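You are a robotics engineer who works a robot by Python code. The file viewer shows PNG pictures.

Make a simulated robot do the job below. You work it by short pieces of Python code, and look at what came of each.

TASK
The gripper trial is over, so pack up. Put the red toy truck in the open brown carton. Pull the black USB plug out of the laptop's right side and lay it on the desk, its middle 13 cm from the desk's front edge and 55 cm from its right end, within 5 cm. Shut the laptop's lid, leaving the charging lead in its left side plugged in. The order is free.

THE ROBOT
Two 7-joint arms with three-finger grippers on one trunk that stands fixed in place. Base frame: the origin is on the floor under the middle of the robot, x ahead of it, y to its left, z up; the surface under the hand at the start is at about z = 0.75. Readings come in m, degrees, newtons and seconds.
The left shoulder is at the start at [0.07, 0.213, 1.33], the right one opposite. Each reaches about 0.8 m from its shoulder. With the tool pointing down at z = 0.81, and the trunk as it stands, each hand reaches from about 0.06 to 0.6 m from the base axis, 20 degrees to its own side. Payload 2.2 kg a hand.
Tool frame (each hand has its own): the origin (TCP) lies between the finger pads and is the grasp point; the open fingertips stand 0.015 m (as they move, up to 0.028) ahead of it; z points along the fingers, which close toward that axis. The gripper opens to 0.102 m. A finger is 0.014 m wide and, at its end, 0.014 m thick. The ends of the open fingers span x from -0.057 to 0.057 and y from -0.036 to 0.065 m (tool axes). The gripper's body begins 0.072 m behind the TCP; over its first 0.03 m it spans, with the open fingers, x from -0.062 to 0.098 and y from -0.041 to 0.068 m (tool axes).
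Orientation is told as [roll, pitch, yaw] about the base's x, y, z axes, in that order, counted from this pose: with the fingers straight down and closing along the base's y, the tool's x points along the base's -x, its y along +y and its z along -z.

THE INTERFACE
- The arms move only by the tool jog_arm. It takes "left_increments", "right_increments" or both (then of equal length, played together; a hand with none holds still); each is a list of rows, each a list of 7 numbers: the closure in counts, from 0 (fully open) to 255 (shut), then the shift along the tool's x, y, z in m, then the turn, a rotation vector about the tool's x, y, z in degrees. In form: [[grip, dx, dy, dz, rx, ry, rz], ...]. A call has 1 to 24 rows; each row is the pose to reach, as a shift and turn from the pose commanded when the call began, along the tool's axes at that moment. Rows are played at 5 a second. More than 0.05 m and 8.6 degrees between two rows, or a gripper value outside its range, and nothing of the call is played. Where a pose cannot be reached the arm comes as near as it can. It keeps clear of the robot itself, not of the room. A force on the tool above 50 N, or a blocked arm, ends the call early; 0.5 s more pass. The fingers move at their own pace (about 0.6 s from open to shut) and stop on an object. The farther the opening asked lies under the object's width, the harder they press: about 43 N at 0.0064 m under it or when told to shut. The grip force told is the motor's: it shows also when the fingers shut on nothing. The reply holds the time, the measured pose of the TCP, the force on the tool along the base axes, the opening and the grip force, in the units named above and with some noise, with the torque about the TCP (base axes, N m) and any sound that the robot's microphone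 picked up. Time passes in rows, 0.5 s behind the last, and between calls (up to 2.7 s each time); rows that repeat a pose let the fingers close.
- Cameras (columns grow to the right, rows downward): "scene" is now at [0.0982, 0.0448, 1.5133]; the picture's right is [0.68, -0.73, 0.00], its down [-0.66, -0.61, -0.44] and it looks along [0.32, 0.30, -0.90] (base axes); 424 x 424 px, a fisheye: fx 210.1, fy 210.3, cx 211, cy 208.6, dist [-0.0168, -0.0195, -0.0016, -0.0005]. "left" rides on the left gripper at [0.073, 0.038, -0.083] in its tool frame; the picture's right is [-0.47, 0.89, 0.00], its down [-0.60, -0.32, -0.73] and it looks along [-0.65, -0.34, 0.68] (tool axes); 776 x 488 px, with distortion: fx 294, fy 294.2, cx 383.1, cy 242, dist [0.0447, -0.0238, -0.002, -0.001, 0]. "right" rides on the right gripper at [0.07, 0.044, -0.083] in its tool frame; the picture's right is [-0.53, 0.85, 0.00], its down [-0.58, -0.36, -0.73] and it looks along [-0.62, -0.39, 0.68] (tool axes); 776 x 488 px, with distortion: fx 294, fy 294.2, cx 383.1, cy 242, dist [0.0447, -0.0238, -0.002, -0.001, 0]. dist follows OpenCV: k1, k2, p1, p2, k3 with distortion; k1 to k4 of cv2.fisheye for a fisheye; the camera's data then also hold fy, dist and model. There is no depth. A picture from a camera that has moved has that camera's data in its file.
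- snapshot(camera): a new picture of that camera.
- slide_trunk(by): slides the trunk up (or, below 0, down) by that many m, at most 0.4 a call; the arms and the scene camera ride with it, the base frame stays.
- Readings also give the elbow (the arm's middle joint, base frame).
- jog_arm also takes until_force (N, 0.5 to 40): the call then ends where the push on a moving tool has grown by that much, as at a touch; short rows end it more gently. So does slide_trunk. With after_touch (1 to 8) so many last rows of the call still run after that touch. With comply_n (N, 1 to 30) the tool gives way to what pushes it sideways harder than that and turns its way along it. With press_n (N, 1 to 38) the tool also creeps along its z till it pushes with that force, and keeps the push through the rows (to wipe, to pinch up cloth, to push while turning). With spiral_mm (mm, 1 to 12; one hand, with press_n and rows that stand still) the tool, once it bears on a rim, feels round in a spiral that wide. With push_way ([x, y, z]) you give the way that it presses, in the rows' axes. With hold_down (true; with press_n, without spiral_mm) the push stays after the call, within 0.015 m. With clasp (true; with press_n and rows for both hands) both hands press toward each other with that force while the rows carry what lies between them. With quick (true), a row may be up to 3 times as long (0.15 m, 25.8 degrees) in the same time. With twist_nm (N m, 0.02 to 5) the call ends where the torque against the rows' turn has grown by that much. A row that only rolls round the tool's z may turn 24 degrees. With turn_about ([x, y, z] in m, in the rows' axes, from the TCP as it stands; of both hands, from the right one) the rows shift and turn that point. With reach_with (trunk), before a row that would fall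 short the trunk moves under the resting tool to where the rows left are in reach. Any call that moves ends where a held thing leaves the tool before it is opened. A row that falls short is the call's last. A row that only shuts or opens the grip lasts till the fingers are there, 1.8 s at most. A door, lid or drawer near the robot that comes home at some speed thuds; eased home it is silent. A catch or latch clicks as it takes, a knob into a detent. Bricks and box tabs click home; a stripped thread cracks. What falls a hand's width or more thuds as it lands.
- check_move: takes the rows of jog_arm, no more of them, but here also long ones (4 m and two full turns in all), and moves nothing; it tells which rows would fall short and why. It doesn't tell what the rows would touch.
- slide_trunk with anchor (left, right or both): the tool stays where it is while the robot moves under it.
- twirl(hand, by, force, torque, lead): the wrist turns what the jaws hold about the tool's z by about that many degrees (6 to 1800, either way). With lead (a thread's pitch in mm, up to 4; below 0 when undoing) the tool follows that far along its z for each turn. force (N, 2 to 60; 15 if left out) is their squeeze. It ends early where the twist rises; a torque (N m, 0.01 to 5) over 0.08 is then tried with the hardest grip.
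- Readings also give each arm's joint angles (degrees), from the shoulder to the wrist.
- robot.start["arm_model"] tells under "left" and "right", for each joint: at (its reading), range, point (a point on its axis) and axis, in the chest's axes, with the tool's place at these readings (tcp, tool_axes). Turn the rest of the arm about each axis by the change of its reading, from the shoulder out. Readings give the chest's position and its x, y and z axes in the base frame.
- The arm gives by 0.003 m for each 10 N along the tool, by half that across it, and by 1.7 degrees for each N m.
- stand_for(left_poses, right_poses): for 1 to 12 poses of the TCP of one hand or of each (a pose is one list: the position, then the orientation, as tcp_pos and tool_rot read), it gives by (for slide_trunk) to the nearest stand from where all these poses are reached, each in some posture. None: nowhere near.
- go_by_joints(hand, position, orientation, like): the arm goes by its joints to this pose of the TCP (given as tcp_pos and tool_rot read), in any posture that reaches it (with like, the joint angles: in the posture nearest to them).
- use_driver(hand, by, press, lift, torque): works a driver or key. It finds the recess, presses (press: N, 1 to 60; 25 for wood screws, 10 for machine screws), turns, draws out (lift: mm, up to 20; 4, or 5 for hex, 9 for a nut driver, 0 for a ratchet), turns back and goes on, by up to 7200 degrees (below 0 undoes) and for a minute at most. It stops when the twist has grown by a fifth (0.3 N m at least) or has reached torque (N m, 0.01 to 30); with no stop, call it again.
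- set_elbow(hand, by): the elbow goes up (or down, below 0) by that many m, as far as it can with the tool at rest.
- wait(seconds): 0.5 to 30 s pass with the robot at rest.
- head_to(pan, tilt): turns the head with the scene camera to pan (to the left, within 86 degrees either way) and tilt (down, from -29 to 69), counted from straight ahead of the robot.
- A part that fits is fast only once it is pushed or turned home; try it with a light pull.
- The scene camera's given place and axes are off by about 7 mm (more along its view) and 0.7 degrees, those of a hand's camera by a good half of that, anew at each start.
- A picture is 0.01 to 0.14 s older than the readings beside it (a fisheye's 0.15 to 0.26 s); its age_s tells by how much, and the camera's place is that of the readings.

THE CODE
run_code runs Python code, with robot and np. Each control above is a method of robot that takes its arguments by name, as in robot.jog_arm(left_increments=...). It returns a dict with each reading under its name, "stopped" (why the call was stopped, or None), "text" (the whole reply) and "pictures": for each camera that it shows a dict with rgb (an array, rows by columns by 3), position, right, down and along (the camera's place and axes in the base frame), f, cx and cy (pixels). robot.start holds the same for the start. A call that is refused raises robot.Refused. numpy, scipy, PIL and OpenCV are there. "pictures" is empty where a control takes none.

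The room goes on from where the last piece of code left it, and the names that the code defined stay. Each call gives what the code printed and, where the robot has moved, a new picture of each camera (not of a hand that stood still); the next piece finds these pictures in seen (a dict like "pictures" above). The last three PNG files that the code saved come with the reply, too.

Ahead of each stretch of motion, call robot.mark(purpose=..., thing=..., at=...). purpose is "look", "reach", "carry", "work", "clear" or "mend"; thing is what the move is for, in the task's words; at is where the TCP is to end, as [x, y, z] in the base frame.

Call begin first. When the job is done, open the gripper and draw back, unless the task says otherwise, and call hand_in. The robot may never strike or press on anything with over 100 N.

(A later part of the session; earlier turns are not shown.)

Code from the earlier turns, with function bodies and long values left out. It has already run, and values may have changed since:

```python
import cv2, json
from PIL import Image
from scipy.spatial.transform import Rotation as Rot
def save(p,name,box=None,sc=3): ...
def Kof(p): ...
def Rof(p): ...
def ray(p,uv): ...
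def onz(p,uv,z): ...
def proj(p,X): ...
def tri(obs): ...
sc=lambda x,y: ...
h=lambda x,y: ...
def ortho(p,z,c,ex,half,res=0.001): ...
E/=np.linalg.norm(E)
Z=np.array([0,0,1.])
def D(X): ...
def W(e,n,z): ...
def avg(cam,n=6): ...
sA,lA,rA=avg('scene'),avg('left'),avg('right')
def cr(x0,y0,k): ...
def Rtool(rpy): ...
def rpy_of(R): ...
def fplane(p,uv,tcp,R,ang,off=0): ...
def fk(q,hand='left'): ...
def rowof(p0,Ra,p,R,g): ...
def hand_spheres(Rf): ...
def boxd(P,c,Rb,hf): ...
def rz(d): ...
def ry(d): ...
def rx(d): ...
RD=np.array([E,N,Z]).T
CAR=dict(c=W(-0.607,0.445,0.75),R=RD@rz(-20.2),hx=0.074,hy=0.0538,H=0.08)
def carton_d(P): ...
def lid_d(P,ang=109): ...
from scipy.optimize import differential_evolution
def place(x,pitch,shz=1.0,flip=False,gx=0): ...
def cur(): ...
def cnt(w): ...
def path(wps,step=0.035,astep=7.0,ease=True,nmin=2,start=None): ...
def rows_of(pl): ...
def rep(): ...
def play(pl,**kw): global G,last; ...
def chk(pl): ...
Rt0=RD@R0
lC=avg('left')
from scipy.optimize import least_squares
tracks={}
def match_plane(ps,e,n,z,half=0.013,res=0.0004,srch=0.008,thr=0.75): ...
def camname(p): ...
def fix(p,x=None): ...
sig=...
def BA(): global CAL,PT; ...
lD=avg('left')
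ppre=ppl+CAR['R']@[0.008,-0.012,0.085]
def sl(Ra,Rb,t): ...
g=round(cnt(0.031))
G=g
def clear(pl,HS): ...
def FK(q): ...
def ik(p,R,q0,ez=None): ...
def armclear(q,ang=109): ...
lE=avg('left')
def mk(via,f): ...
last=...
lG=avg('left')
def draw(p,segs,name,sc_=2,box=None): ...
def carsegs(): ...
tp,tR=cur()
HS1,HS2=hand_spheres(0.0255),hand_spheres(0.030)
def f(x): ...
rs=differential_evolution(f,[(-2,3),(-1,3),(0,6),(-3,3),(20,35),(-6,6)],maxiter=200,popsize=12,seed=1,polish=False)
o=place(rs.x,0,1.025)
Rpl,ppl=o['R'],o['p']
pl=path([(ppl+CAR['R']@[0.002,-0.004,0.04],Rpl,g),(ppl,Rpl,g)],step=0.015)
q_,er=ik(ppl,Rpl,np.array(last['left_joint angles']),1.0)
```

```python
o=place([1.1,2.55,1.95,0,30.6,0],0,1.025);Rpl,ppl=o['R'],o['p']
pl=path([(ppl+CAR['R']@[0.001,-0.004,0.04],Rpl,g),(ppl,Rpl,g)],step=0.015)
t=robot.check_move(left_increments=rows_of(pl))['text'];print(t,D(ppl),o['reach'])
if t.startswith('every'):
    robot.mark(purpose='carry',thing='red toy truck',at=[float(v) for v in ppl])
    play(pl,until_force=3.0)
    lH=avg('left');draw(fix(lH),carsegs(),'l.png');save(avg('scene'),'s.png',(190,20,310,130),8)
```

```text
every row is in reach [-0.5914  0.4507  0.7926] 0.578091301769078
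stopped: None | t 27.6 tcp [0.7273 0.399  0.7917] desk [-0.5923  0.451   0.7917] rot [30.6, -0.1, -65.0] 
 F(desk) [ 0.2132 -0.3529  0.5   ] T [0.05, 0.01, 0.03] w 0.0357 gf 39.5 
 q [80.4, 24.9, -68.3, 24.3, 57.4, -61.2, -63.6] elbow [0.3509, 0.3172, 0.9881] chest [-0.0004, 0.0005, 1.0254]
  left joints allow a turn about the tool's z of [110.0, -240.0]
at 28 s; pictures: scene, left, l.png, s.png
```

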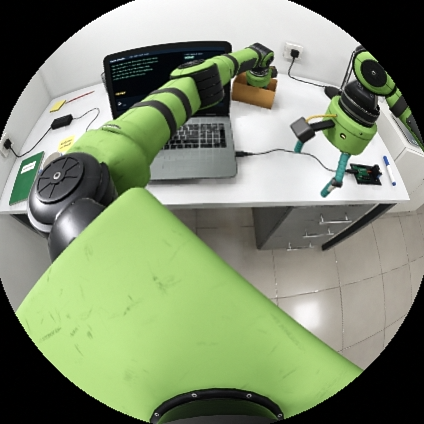

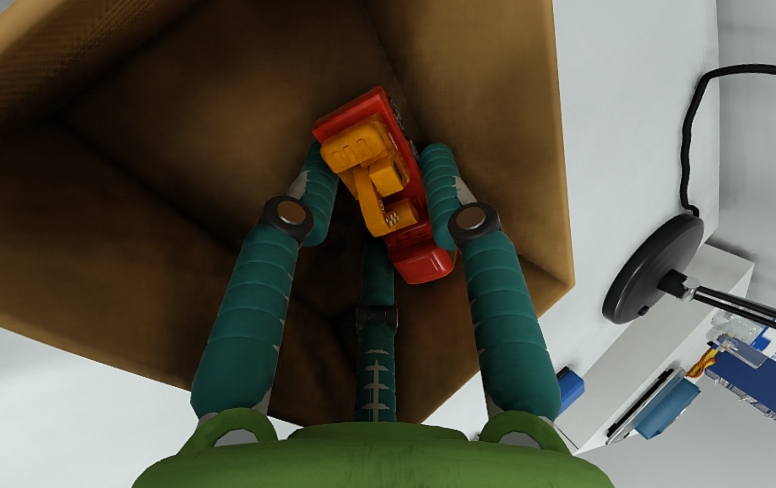

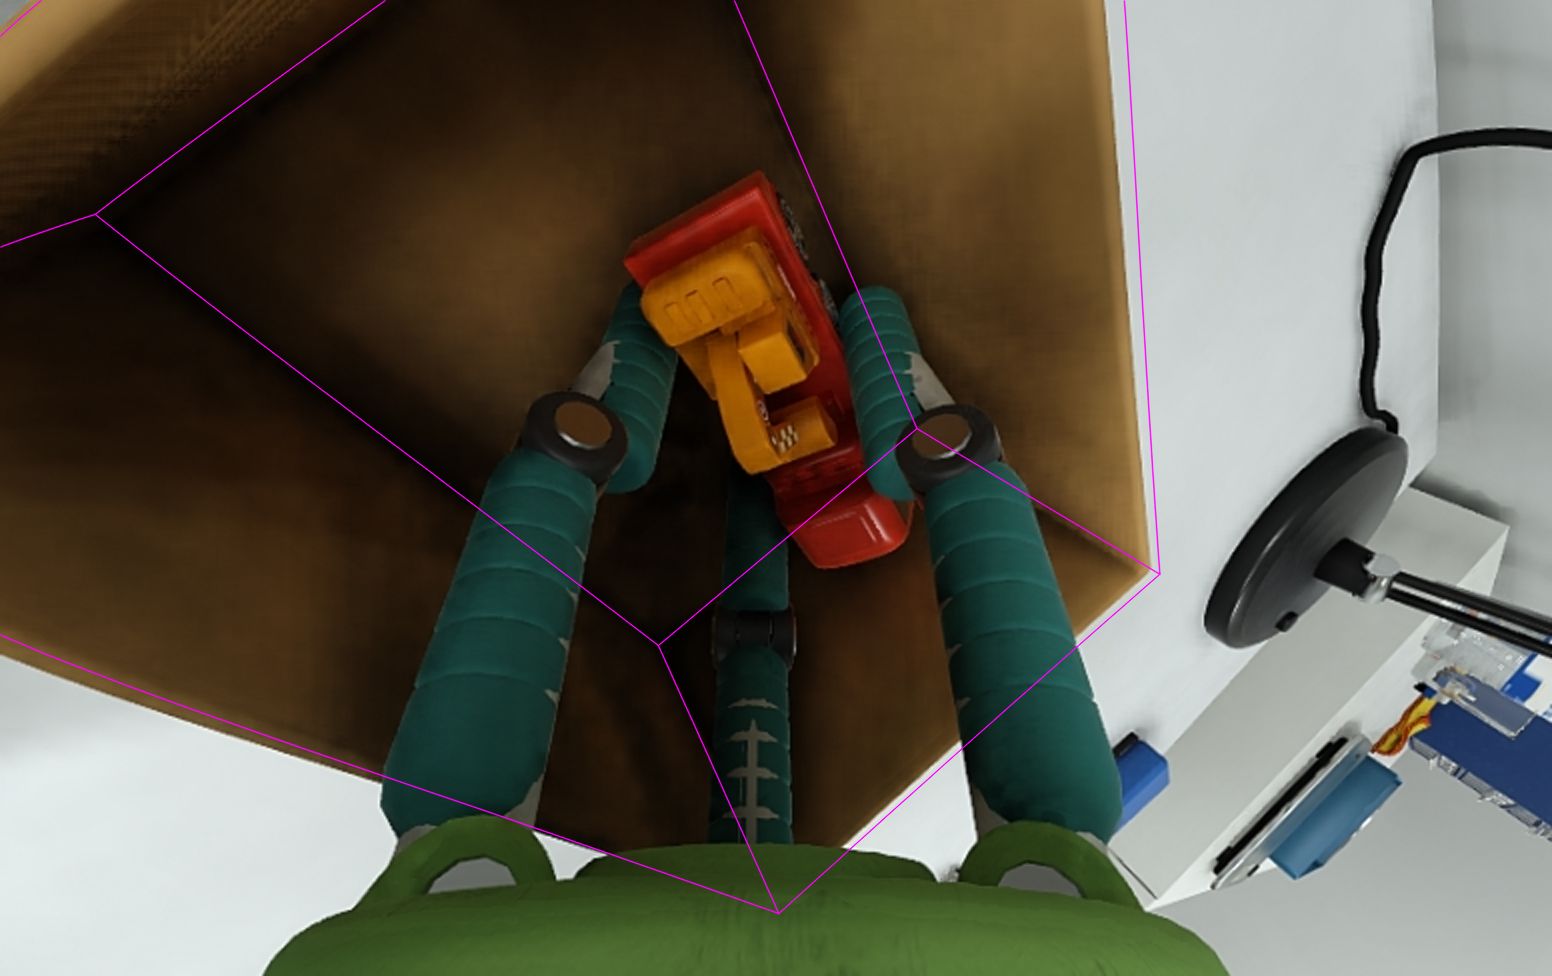

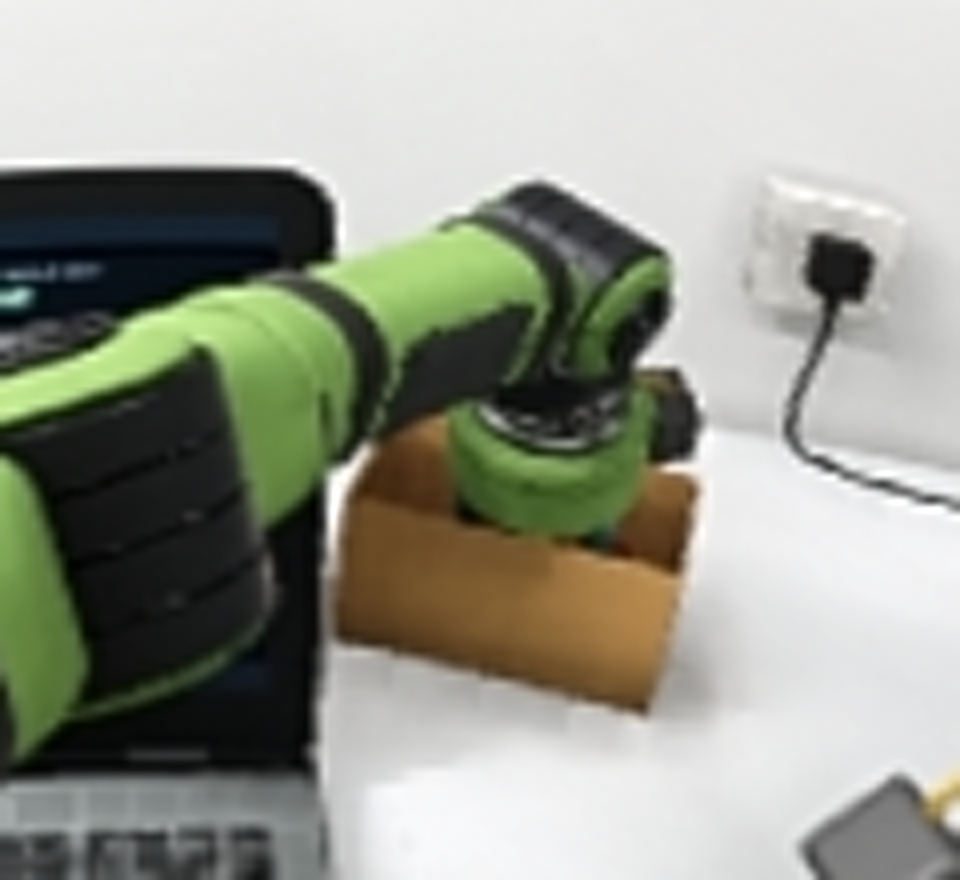

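```python
robot.mark(purpose='clear',thing='red toy truck',at=[float(v) for v in ppre])
p0,Ra=cur()
play([(p0,Ra,round(cnt(0.040))),(p0,Ra,round(cnt(0.046)))])
```

```text
stopped: None | t 28.4 tcp [0.7281 0.398  0.7929] desk [-0.591   0.4509  0.7929] rot [30.6, -0.1, -65.0] 
 F(desk) [-0.355   0.4939  0.5   ] T [0.0, 0.0, -0.01] w 0.0446 gf 0.0 
 q [80.5, 24.9, -68.3, 24.4, 57.4, -61.3, -63.6] elbow [0.3509, 0.3172, 0.9881] chest [-0.0005, 0.0005, 1.0254]
  left_mean force [-0.04, -0.2, -0.27]
  right_mean force [0.37, -0.05, -0.26]
  left joints allow a turn about the tool's z of [110.0, -240.0]
at 28 s; pictures: scene, left
```

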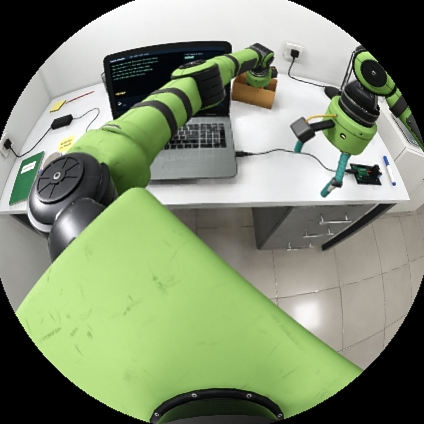

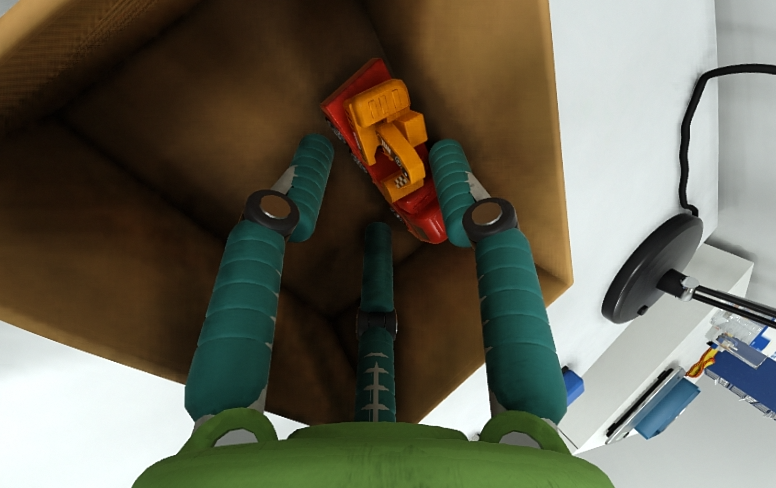

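```python
ims=[]
for p in (lE,lD,lA):
    im=ortho(fix(p),0.764,W(-0.68,0.14,0),E,(0.05,0.02),0.0001)
    ims.append((255*(im/255.)**0.55).astype(np.uint8))
Image.fromarray(np.vstack(ims)).save('l.png')
save((255*(lG['rgb']/255.)**0.6).astype(np.uint8),'s.png',(0,370,90,440),10)
```

```text
at 28 s; pictures: l.png, s.png
```

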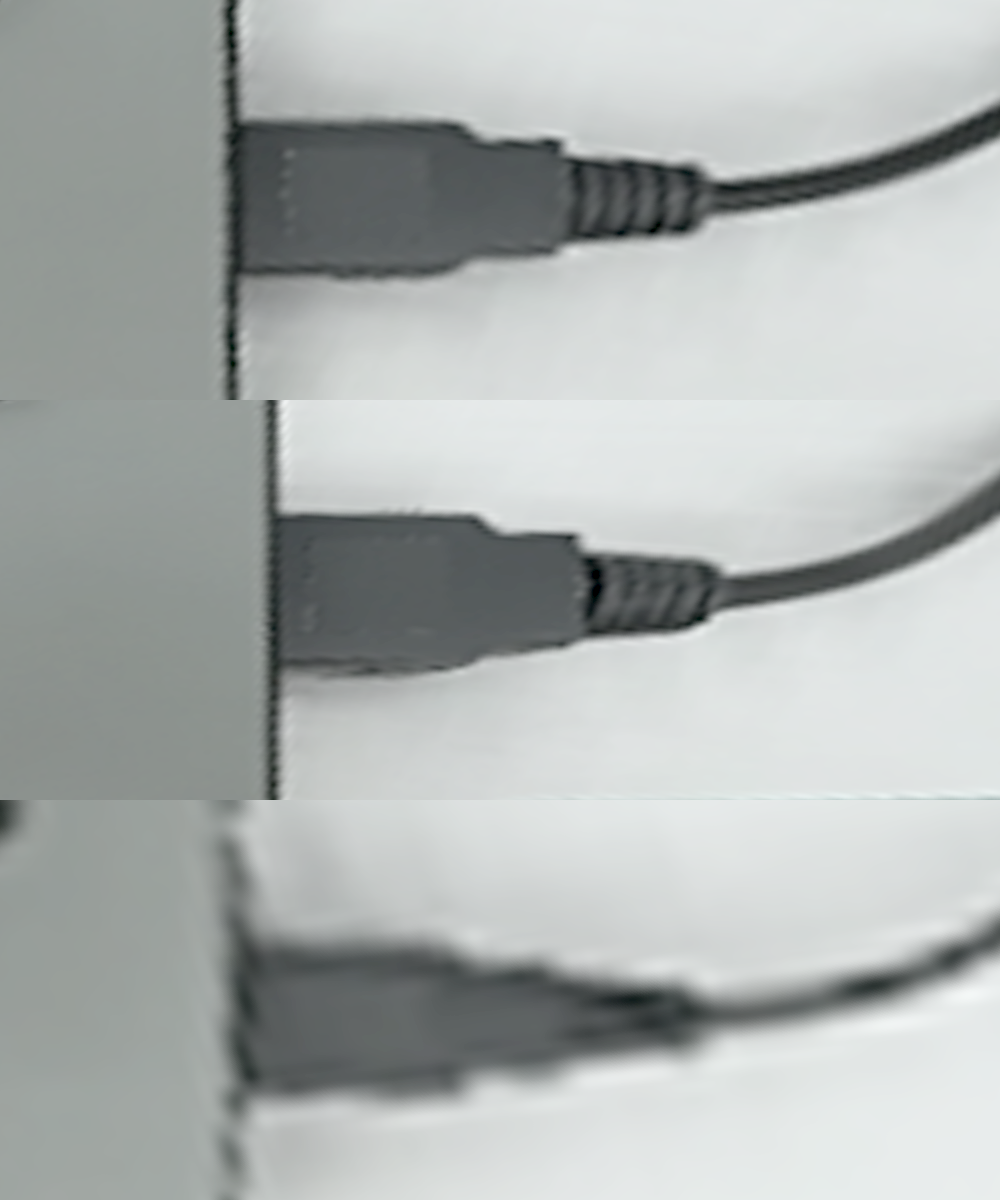

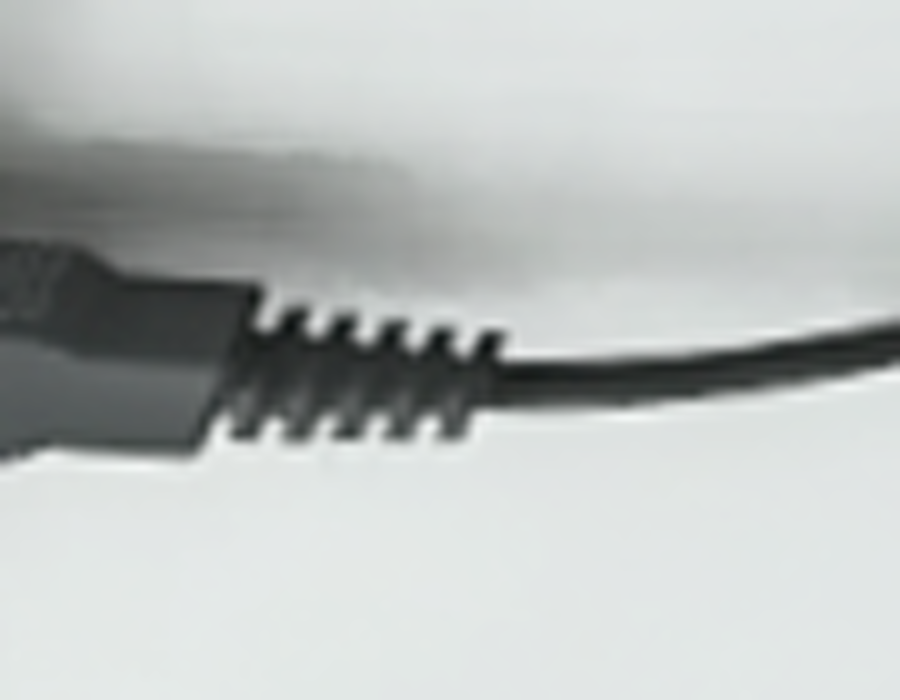

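```python
p0,Ra=cur();g=G
Rp=rz(-113)@Rt0
pp=W(-0.682,0.1364,0.812)
up=p0+CAR['R']@[0.006,-0.024,0.088]
pl1=path([(p0+CAR['R']@[0,-0.0005,0.02],Ra,g),(p0+CAR['R']@[0.002,-0.008,0.055],Ra,g),(up,Ra,g)],step=0.022)
pl2=path([(W(-0.575,0.36,0.895),sl(Ra,Rp,0.12),g),(W(-0.61,0.24,0.875),sl(Ra,Rp,0.6),g),(W(-0.675,0.145,0.835),sl(Ra,Rp,0.97),cnt(0.036)),(pp,Rp,cnt(0.036))],step=0.035,astep=7.5,start=(up,Ra))
clear(pl1+pl2,HS2)
t=robot.check_move(left_increments=rows_of(pl1+pl2))['text'];print(t)
if t.startswith('every'):
    robot.mark(purpose='clear',thing='red toy truck',at=[float(v) for v in up])
    play(pl1)
    lI=robot.snapshot(camera='left')['pictures']['left'];save(lI,'c.png',None,1)
    if last['stopped'] is None:
        robot.mark(purpose='reach',thing='black USB plug',at=[float(v) for v in W(-0.6845,0.1364,0.78)])
        play(pl2)
        lJ=avg('left');save(lJ,'l.png',None,2)
```

```text
[-0.5911  0.4506  0.8073] lid 0.037 carton 0.004 reach 0.578
[-0.5914  0.4482  0.8285] lid 0.040 carton 0.007 reach 0.574
[-0.5919  0.4423  0.849 ] lid 0.046 carton 0.018 reach 0.569
[-0.5928  0.4338  0.8684] lid 0.045 carton 0.025 reach 0.561
[-0.5937  0.4263  0.8809] lid 0.045 carton 0.030 reach 0.555
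[-0.5905  0.4176  0.8832] lid 0.046 carton 0.028 reach 0.550
[-0.5817  0.3923  0.8899] lid 0.042 carton 0.027 reach 0.537
[-0.575   0.3619  0.895 ] lid 0.046 carton 0.038 reach 0.521
[-0.5761  0.3383  0.8944] lid 0.053 carton 0.049 reach 0.507
[-0.5795  0.3178  0.8924] lid 0.061 carton 0.057 reach 0.496
[-0.5848  0.2993  0.8895] lid 0.068 carton 0.067 reach 0.485
[-0.5915  0.282   0.8857] lid 0.076 carton 0.080 reach 0.475
[-0.599   0.2649  0.8813] lid 0.084 carton 0.097 reach 0.466
[-0.607   0.247   0.8767] lid 0.088 carton 0.116 reach 0.456
[-0.6161  0.2273  0.872 ] lid 0.095 carton 0.136 reach 0.444
[-0.629   0.2061  0.8666] lid 0.102 carton 0.156 reach 0.428
[-0.6441  0.1848  0.8598] lid 0.111 carton 0.163 reach 0.411
[-0.6593  0.165   0.8506] lid 0.120 carton 0.173 reach 0.395
[-0.6725  0.1482  0.8383] lid 0.128 carton 0.181 reach 0.382
[-0.6798  0.139   0.8206] lid 0.130 carton 0.183 reach 0.374
[-0.682   0.1364  0.812 ] lid 0.130 carton 0.183 reach 0.372
every row is in reach
stopped: None | t 29.8 tcp [0.7105 0.3829 0.8783] desk [-0.5927  0.4277  0.8783] rot [30.7, -0.1, -65.0] 
 F(desk) [-0.4247  0.1402 -0.5   ] T [-0.02, -0.02, -0.01] w 0.0446 gf 0.1 
 q [85.4, 33.4, -67.2, 45.8, 55.4, -76.2, -54.7] elbow [0.3354, 0.3565, 1.0164] chest [-0.0006, 0.0004, 1.0254]
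  left joints allow a turn about the tool's z of [120.0, -240.0]
stopped: None | t 33.4 tcp [0.4414 0.2427 0.8165] desk [-0.683   0.1381  0.8165] rot [-0.2, -0.4, -158.3] 
 F(desk) [ 0.3546 -0.3525 -0.1   ] T [0.01, 0.02, 0.0] w 0.034 gf 0.1 
 q [78.2, 56.4, -73.6, 111.7, 86.6, -98.7, -104.1] elbow [0.259, 0.4498, 0.9932] chest [-0.0001, -0.0005, 1.0213]
  left joints allow a turn about the tool's z of [60.0, -270.0]
at 33 s; pictures: scene, left, c.png, l.png
```

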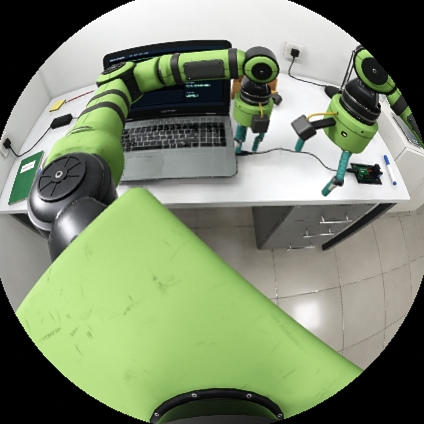

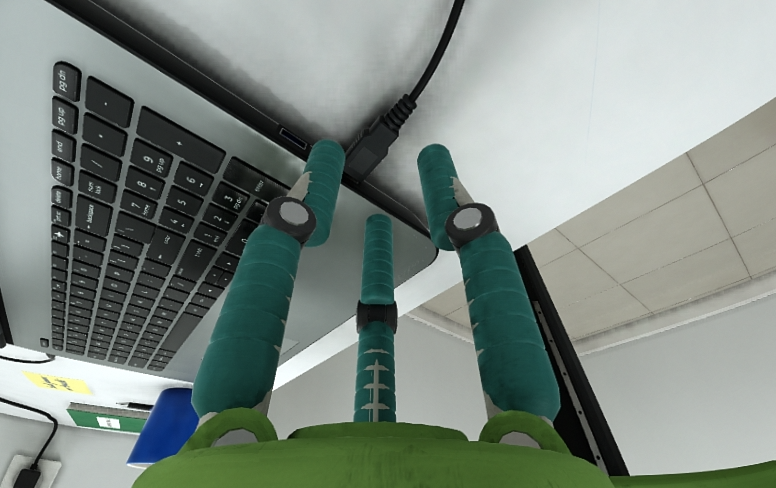

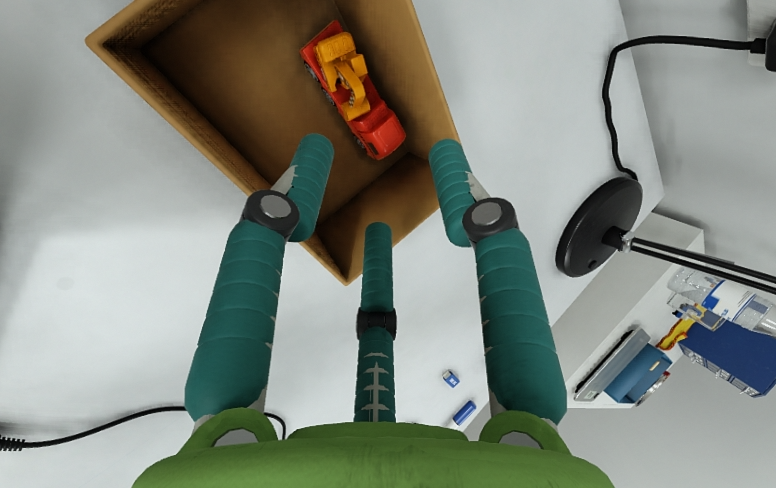

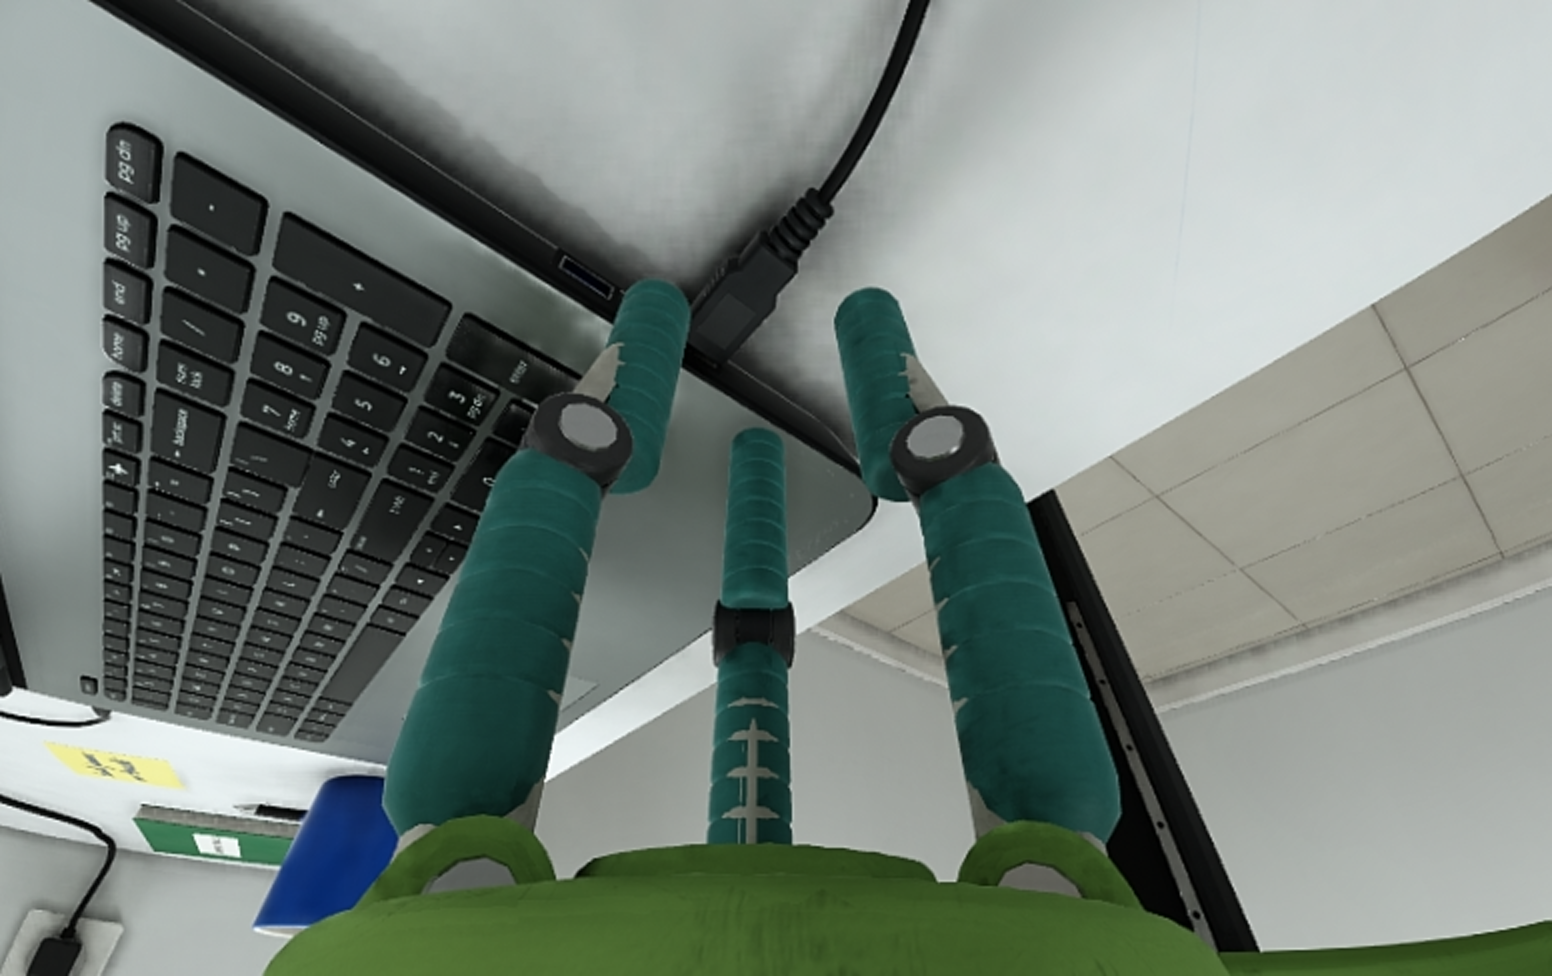

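```python
from skimage import measure
```

```text
Traceback (most recent call last):
  File "code30", line 2, in <module>
    from skimage import measure
ModuleNotFoundError: No module named 'skimage'
at 33 s; pictures: none, as the robot has not moved
```

```python
save((255*(lJ['rgb']/255.)**0.6).astype(np.uint8),'l.png',(270,80,470,270),6)
for nm in 'lA lB lC lD lE lF lG lH lJ'.split():
    p=globals()[nm];print(nm,p['position'])
tp,tR=cur();print(tR.T@(lJ['position']-tp),tR.T@Rof(lJ))
o=[robot.snapshot(camera='left') for i in range(3)]
print([q['pictures']['left']['position'] for q in o],o[0].keys())
print('blue',D(onz(fix(lJ),h(350,776),0.75)))
```

```text
lA [0.2513 0.4948 1.2767]
lB [0.25   0.4932 0.9789]
lC [0.3144 0.3351 0.9443]
lD [0.3194 0.3297 0.8837]
lE [0.3178 0.3296 0.9708]
lF [0.3138 0.4658 0.9844]
lG [0.6695 0.4393 0.9754]
lH [0.6897 0.4618 0.8801]
lJ [0.5234 0.2345 0.8967]
[ 0.0726  0.0377 -0.0808] [[-0.4635 -0.6046 -0.6478]
 [ 0.8861 -0.3159 -0.3392]
 [ 0.0004 -0.7313  0.6821]]
[array([0.5234, 0.2345, 0.8967]), array([0.5234, 0.2345, 0.8967]), array([0.5234, 0.2345, 0.8967])] dict_keys(['stopped', 'text', 'taken', 'pictures'])
blue [-1.1994  0.1269  0.75  ]
at 33 s; pictures: l.png
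```

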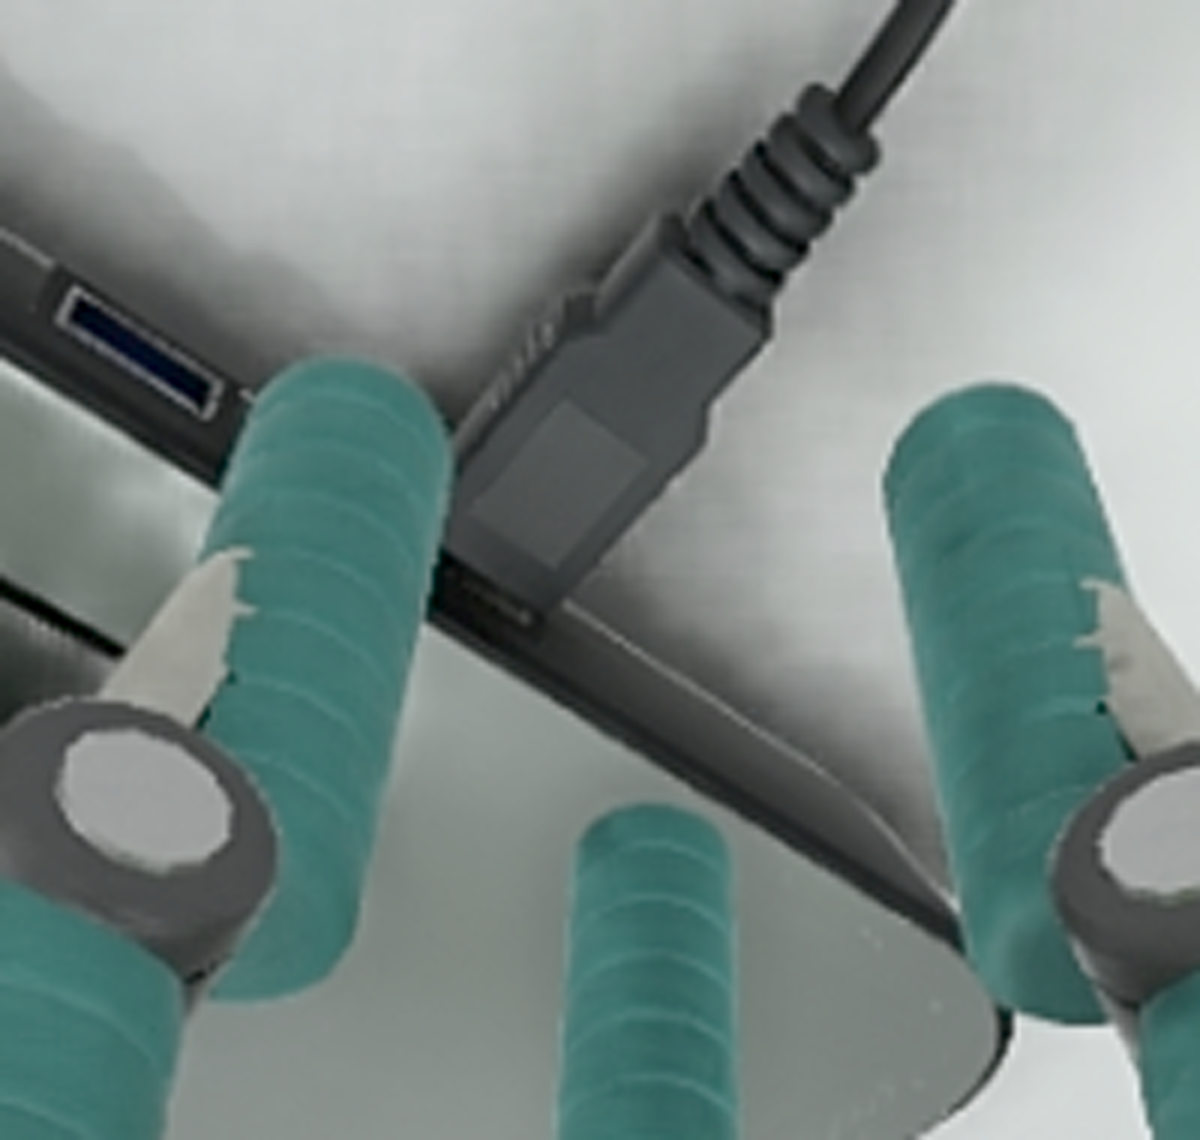

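```python
cj=cr(270,80,6)
sil={0:{-30:[cj(*q) for q in[(452,470),(432,600),(400,725),(362,900),(245,425),(222,490),(203,548),(340,357),(290,375),(400,375),(440,420)]],
 90:[cj(*q) for q in[(885,490),(905,620),(935,790),(968,950),(1078,435),(1102,510),(1122,580),(995,382),(930,405),(1050,400)]],
 210:[cj(*q) for q in[(576,860),(565,1000),(557,1130),(730,860),(736,1000),(741,1130),(655,803),(605,815),(705,817)]]},
 1:{-30:[h(*q) for q in[(508,270),(449,375),(385,458),(425,228),(365,283),(465,214),(497,232)]],
 90:[h(*q) for q in[(1016,295),(1065,380),(1125,475),(1105,258),(1160,315),(1062,239),(1028,258)]],
 210:[h(*q) for q in[(728,570),(722,715),(777,570),(779,715),(753,550)]]}}
Rc0=tR.T@Rof(lJ);pc0=np.array([0.0728,0.0379,-0.0823])
camT=dict(lJ);camT['position']=pc0;camT['right'],camT['down'],camT['along']=Rc0.T
dirs={(k,a):np.array([Rc0.T@ray(camT,q)[1] for q in v]) for k in sil for a,v in sil[k].items()}
ts=np.linspace(0.05,0.2,3000)
def fres(c6,m):
    o=pc0+Rc0@c6[:3];Rn=Rc0@Rot.from_rotvec(c6[3:]).as_matrix();r=[]
    rho,fl,tap=m[:3]
    for (k,a),d in dirs.items():
        Rf,zt,tl=m[3+3*k:6+3*k];u=np.array([np.cos(np.radians(a)),np.sin(np.radians(a)),0]);ax_=Z*np.cos(tl)+u*np.sin(tl)
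        P=o+(d@Rn.T)[:,None,:]*ts[None,:,None]-(u*Rf+Z*zt);al=P@ax_;ra=np.linalg.norm(P-al[...,None]*ax_,axis=2)
        q1,q2=ra-(rho-tap*al)+fl,al+fl
        sd=np.hypot(np.maximum(q1,0),np.maximum(q2,0))+np.minimum(np.maximum(q1,q2),0)-fl
        r.append(sd.min(1)/0.0002)
    r.append([(rho-0.007)/0.0005,(fl-0.004)/0.002,(m[3]-0.0245)/0.001,(m[6]-0.0575)/0.0005,(m[4]-0.028)/0.001,(m[7]-0.0155)/0.001,m[5]/0.03,m[8]/0.03,tap/0.03])
    return np.concatenate(r)
m0=np.array([.007,.004,0,.0245,.028,0,.0575,.015,0])
o=least_squares(lambda x:np.r_[x[:6]/sig[6:12],fres(x[:6],x[6:])],np.r_[np.zeros(6),m0],x_scale=0.002,diff_step=None)
print(o.x[:6],o.x[6:],np.sqrt(np.mean(o.fun**2)));print(np.sqrt(np.diag(np.linalg.inv(o.jac.T@o.jac))))
CF=o.x.copy()
```

```text
[0.0014 0.0034 0.0043 0.0062 0.0009 0.0009] [ 0.0068  0.0021 -0.0011  0.0248  0.0282 -0.0204  0.0574  0.0155 -0.0216] 0.9657861208699927
[0.0002 0.001  0.0012 0.0031 0.0019 0.0012 0.0001 0.0011 0.0031 0.0002
 0.0007 0.0043 0.0005 0.0007 0.0052]
at 33 s; pictures: none, as the robot has not moved
```

```python
tracks={k:v for k,v in tracks.items() if not k.endswith('b') or k=='FRb'}
for e in (-0.735,-0.75,-0.765):
    for n in (0.165,0.18,0.2,0.22,0.24):
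        o=match_plane([lE,lC,lD,lJ,lA],e,n,0.7725,half=0.01,thr=0.7)
        if o: tracks[f'k{e}_{n}c']=o;print(e,n,len(o),any(p is lJ for p,_ in o),end=' | ')
def o2px(p,x,y): return proj(fix(p),W(-0.73+x*1e-4,0.16-y*1e-4,0.764))[0]
tracks['pBR']=[(lJ,cj(668,250)),(lE,o2px(lE,563,141)),(lD,o2px(lD,581,137))]
tracks['pFR']=[(lJ,cj(771,330)),(lE,o2px(lE,563,252)),(lD,o2px(lD,584,240))]
tracks['lab1']=[(lJ,cj(567,402)),(lE,o2px(lE,432,148)),(lD,o2px(lD,445,138))]
tracks['usbend']=tracks['usbend'][:3]+[(lJ,cj(846,122))]
def BA2():
    global CAL,PT,VE
    ks=list(tracks);X0=np.array([tri(tracks[k])[0] for k in ks]);views={}
    for i,k in enumerate(ks):
        for p,uv in tracks[k]: views.setdefault(id(p),[p,[],[]]);views[id(p)][1].append(i);views[id(p)][2].append(uv)
    nv=len(views)
    of=least_squares(lambda x:np.r_[x[:6]/sig[6:12],fres(x[:6],x[6:])],CF,x_scale=0.002)
    Lf=np.linalg.cholesky(np.linalg.inv(np.linalg.inv(of.jac.T@of.jac)[:6,:6])).T
    def res(x):
        V=x[18:18+6*nv].reshape(-1,6);X=x[18+6*nv:].reshape(-1,3)
        r=[x[:6]/sig[:6],x[12:18]/sig[12:],Lf@(x[6:12]-CF[:6]),(V/[.0012,.0012,.0012,.002,.002,.002]).ravel()]
        for j,(p,ii,uv) in enumerate(views.values()): r.append(((proj(adj(fix(p,x[:18]),V[j]),X[ii])-np.array(uv))/0.6).ravel())
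        return np.concatenate(r)
    o=least_squares(res,np.r_[CAL,np.zeros(6*nv),X0.ravel()],loss='soft_l1',x_scale=0.003,max_nfev=25)
    CAL=o.x[:18];PT=dict(zip(ks,o.x[18+6*nv:].reshape(-1,3)));VE=dict(zip(views,o.x[18:18+6*nv].reshape(-1,6)))
    print('\n',CAL.reshape(3,6));print(np.array(list(VE.values())))
    for k in ks:
        if not k.startswith('k-'): print(k,D(PT[k]),[float(np.linalg.norm(proj(adj(fix(p),VE[id(p)]),PT[k])[0]-uv).round(1)) for p,uv in tracks[k]])
    print('keys z',np.round([PT[k][2] for k in ks if k.startswith('k-')],4))
def adj(p,v):
    q=dict(p);q['position']=p['position']+v[:3];q['right'],q['down'],q['along']=(Rot.from_rotvec(v[3:]).as_matrix()@Rof(p)).T;return q
BA2()
cJ=adj(fix(lJ),VE[id(lJ)])
tcpJ=lJ['position']+VE[id(lJ)][:3]-tR@pc0;print('tcp by picture',D(tcpJ),'reading',D(tp))
print('deck edge',[D(onz(cJ,q,0.771)) for q in (cj(0,365),cj(430,622),cj(900,918),h(60,0))])
print('plug front',[D(onz(cJ,q,PT['pFR'][2])) for q in (cj(550,615),cj(445,545),cj(705,440),cj(578,335))])
```

```text
-0.735 0.165 4 False | -0.735 0.18 4 False | -0.735 0.2 4 False | -0.735 0.22 3 False | -0.75 0.165 4 False | -0.75 0.18 4 False | 
 [[-0.0035 -0.004   0.0149 -0.0062  0.0061 -0.0054]
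 [ 0.0017  0.0035  0.003   0.0068 -0.0015 -0.001 ]
 [ 0.0015 -0.0002 -0.0003 -0.0029 -0.001  -0.0016]]
[[-0.0009 -0.0007  0.0001  0.0003 -0.0004 -0.0019]
 [-0.0015  0.001   0.0001 -0.0014 -0.0008  0.0013]
 [-0.0005  0.0009  0.0003  0.0004  0.0002 -0.0002]
 [ 0.0002 -0.0002  0.0001 -0.0002 -0.0003 -0.0006]
 [-0.0003 -0.0002  0.0008 -0.0005 -0.0007 -0.0007]
 [ 0.0002  0.0004 -0.0005  0.0005  0.0002  0.0005]
 [-0.0005  0.      0.0002  0.0004 -0.0001  0.0007]
 [-0.0004  0.0001  0.0003 -0.      0.0001 -0.0001]
 [-0.0006  0.0001 -0.0013 -0.0005  0.0003  0.0007]
 [-0.0012  0.0002 -0.0005  0.0009  0.0008 -0.0003]]
corner [0.0038 0.001  0.7457] [0.3, 0.2, 0.5, 0.5]
pen [-0.0952  0.0617  0.7545] [0.3, 0.3, 0.2]
stick [-0.197   0.235   0.7525] [0.2, 0.4, 0.8, 0.2]
FRt [-0.5606  0.3473  0.857 ] [1.0, 0.2, 1.9]
BRt [-0.5171  0.4709  0.8309] [0.4, 0.0, 0.8, 0.4]
BLt [-0.6569  0.5161  0.8348] [0.3, 0.1, 0.4, 0.9]
FLt [-0.6915  0.3959  0.8562] [0.6, 0.3, 2.3]
FRb [-0.5532  0.3714  0.75  ] [0.9, 0.5, 0.3, 1.2, 0.2, 0.6]
hinge [-0.7115  0.2969  0.7718] [0.7, 1.2, 0.4, 0.4]
usbend [-0.6567  0.1421  0.7595] [0.6, 0.5, 0.5, 0.1]
kbFR [-0.7318  0.158   0.7703] [0.3, 0.3, 0.7, 0.1]
socket [-0.3808  0.6809  0.8904] [0.2, 0.2, 0.3, 0.2]
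pBR [-0.6715  0.1472  0.7627] [0.2, 0.5, 0.5]
pFR [-0.6713  0.1368  0.7628] [0.2, 1.2, 0.5]
lab1 [-0.6862  0.1464  0.764 ] [0.4, 0.3, 0.7]
keys z [0.7708 0.7713 0.7703 0.7699 0.7685 0.7704 0.7684 0.7688 0.7686 0.7679
 0.7678 0.7705 0.7689 0.7687 0.7685 0.7677 0.7676 0.7682 0.7679 0.7676
 0.7672 0.7672 0.7678 0.7674 0.7668 0.7664 0.7659 0.7657 0.7661 0.7662
 0.765  0.7643 0.7639 0.7641 0.7645 0.7615 0.7626 0.7707 0.7712 0.7702
 0.7742 0.7708 0.771 ]
tcp by picture [-0.6836  0.1377  0.8153] reading [-0.683   0.1381  0.8165]
deck edge [array([-0.7079,  0.1833,  0.771 ]), array([-0.7069,  0.1452,  0.771 ]), array([-0.7071,  0.0883,  0.771 ]), array([-0.7107,  0.268 ,  0.771 ])]
plug front [array([-0.7047,  0.1345,  0.7628]), array([-0.7046,  0.146 ,  0.7628]), array([-0.6821,  0.1348,  0.7628]), array([-0.6815,  0.1486,  0.7628])]
at 33 s; pictures: none, as the robot has not moved
```

```python
last['left_tcp_pos']=list(tcpJ)
g=G
pd=W(-0.6775,0.1365,0.7805)
robot.mark(purpose='reach',thing='black USB plug',at=[float(v) for v in pd])
pl=path([(W(-0.6778,0.1365,0.803),Rp,g),(pd,Rp,g)],step=0.008)
play(pl,until_force=3.0)
lK=avg('left');save((255*(lK['rgb']/255.)**0.6).astype(np.uint8),'l.png',(280,90,480,280),6)
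print('tcp by cam',D(lK['position']-cur()[1]@pc0))
```

```text
stopped: None | t 35.3 tcp [0.4438 0.2366 0.7807] desk [-0.677   0.1355  0.7807] rot [0.0, 0.1, -158.2] 
 F(desk) [1.0588 0.6395 0.4   ] T [0.0, 0.01, -0.04] w 0.0344 gf 0.1 
 q [74.2, 55.5, -75.5, 111.5, 82.1, -94.5, -103.7] elbow [0.2595, 0.4445, 0.9761] chest [-0.0001, -0.0005, 1.0213]
  left joints allow a turn about the tool's z of [60.0, -280.0]
tcp by cam [-0.6779  0.1351  0.7803]
at 35 s; pictures: scene, left, l.png
```

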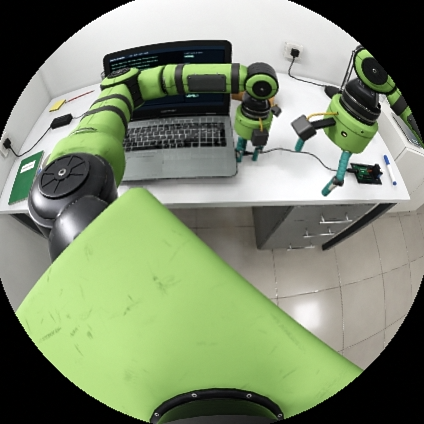

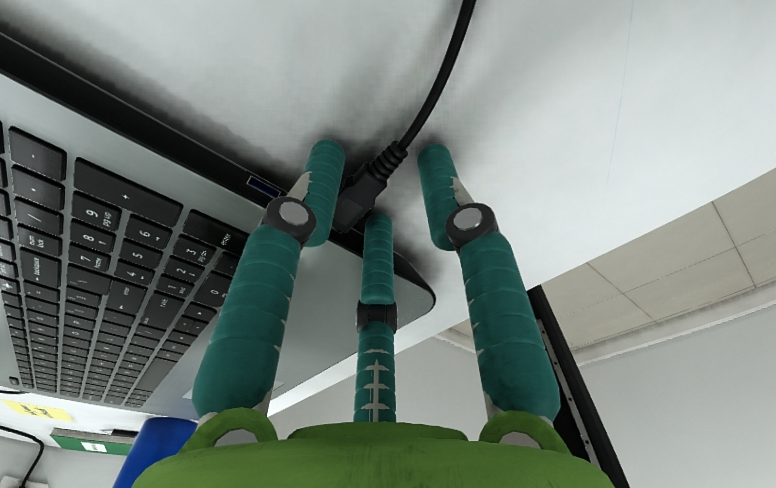

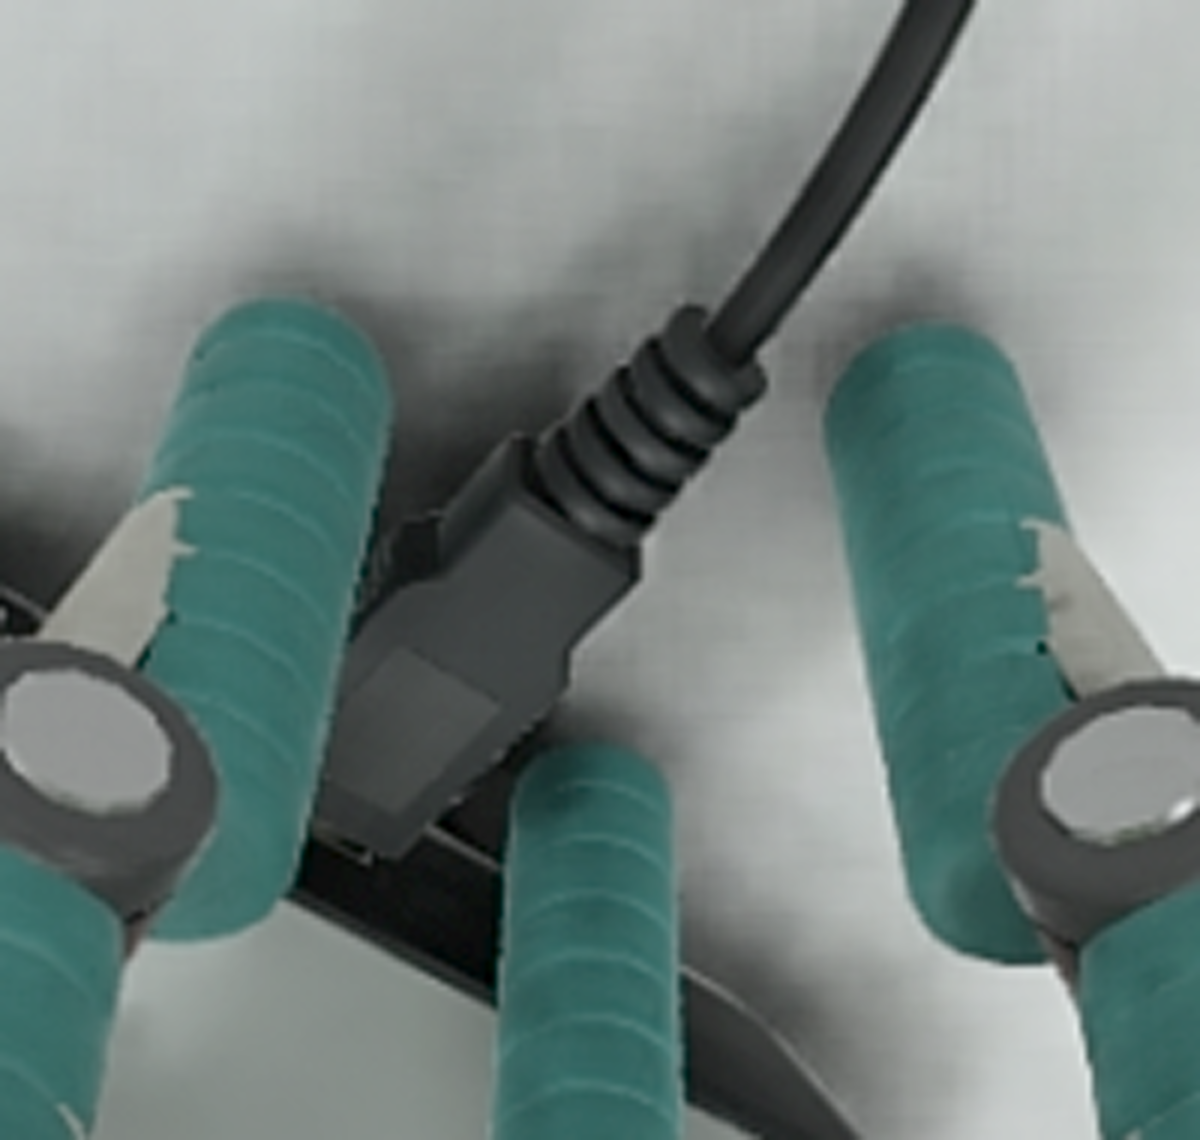

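```python
ck=cr(280,90,6);cK=fix(lK);tcpK=lK['position']-cur()[1]@pc0
for nm,a,b in [('pBR',cj(668,250),ck(523,490)),('pFR',cj(771,330),ck(639,572)),('lab1',cj(567,402),ck(405,645)),('lab2',cj(651,458),ck(503,705)),('lab3',cj(550,570),ck(393,818)),('end',cj(846,122),ck(727,345)),('front',cj(550,615),ck(393,860))]:
    X,e=tri([(cJ,a),(cK,b)]);print(nm,D(X),e,'rel',(onz(cK,b,0.7595 if nm=='end' else 0.763)-tcpK)@RD)
print('edge rel',[(onz(cK,q,0.770)-tcpK)@RD for q in (ck(290,900),ck(490,1012),(5,76))])
print('axis',[ (onz(cK,q,0.763)-tcpK)@RD for q in (ck(565,690),ck(405,587))])
```

```text
pBR [-0.6709  0.1477  0.7643] [0.0001, 0.0001] rel [ 0.0063  0.012  -0.0173]
pFR [-0.6706  0.1379  0.765 ] [0.0002, 0.0002] rel [ 0.0062  0.002  -0.0173]
lab1 [-0.6857  0.1465  0.7649] [0.0001, 0.0001] rel [-0.0091  0.0109 -0.0173]
lab2 [-0.6847  0.1387  0.7663] [0.0001, 0.0001] rel [-0.0091  0.0023 -0.0173]
lab3 [-0.6987  0.1387  0.7664] [0.0001, 0.0001] rel [-0.0237  0.0021 -0.0173]
end [-0.6567  0.1423  0.7598] [0.0001, 0.0001] rel [ 0.0211  0.0071 -0.0208]
front [-0.7029  0.1358  0.7658] [0.0002, 0.0002] rel [-0.0275 -0.0004 -0.0173]
edge rel [array([-0.0298,  0.0066, -0.0103]), array([-0.0308, -0.0129, -0.0103]), array([-0.0311,  0.1147, -0.0103])]
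axis [array([-0.0051, -0.0004, -0.0173]), array([-0.005 ,  0.0137, -0.0173])]
at 35 s; pictures: none, as the robot has not moved
```

```python
p0,Ra=cur();dlt=RD@[-0.0056,0.0033,-0.0005]
robot.mark(purpose='reach',thing='black USB plug',at=[float(v) for v in p0+dlt])
play([(p0+RD@[-0.001,0.001,0],Ra,round(cnt(0.030))),(p0+dlt*0.7,Ra,round(cnt(0.026))),(p0+dlt,Ra,round(cnt(0.026))),(p0+dlt,Ra,round(cnt(0.022))),(p0+dlt,Ra,round(cnt(0.0175)))])
lL=avg('left');save((255*(lL['rgb']/255.)**0.6).astype(np.uint8),'l.png',(280,90,480,280),6)
```

```text
stopped: None | t 36.9 tcp [0.4413 0.2424 0.7798] desk [-0.6828  0.1378  0.7798] rot [0.0, 0.1, -158.2] 
 F(desk) [-0.423  -0.4255  0.1   ] T [-0.03, 0.0, 0.06] w 0.0193 gf 22.2 
 q [74.0, 56.6, -75.3, 111.6, 82.3, -94.3, -104.6] elbow [0.2523, 0.4525, 0.9767] chest [-0.0001, -0.0005, 1.0213]
  left_mean force [-0.63, 0.0, 0.03]
  right_mean force [-0.16, -0.23, -0.16]
  left joints allow a turn about the tool's z of [60.0, -280.0]
at 37 s; pictures: scene, left, l.png
```

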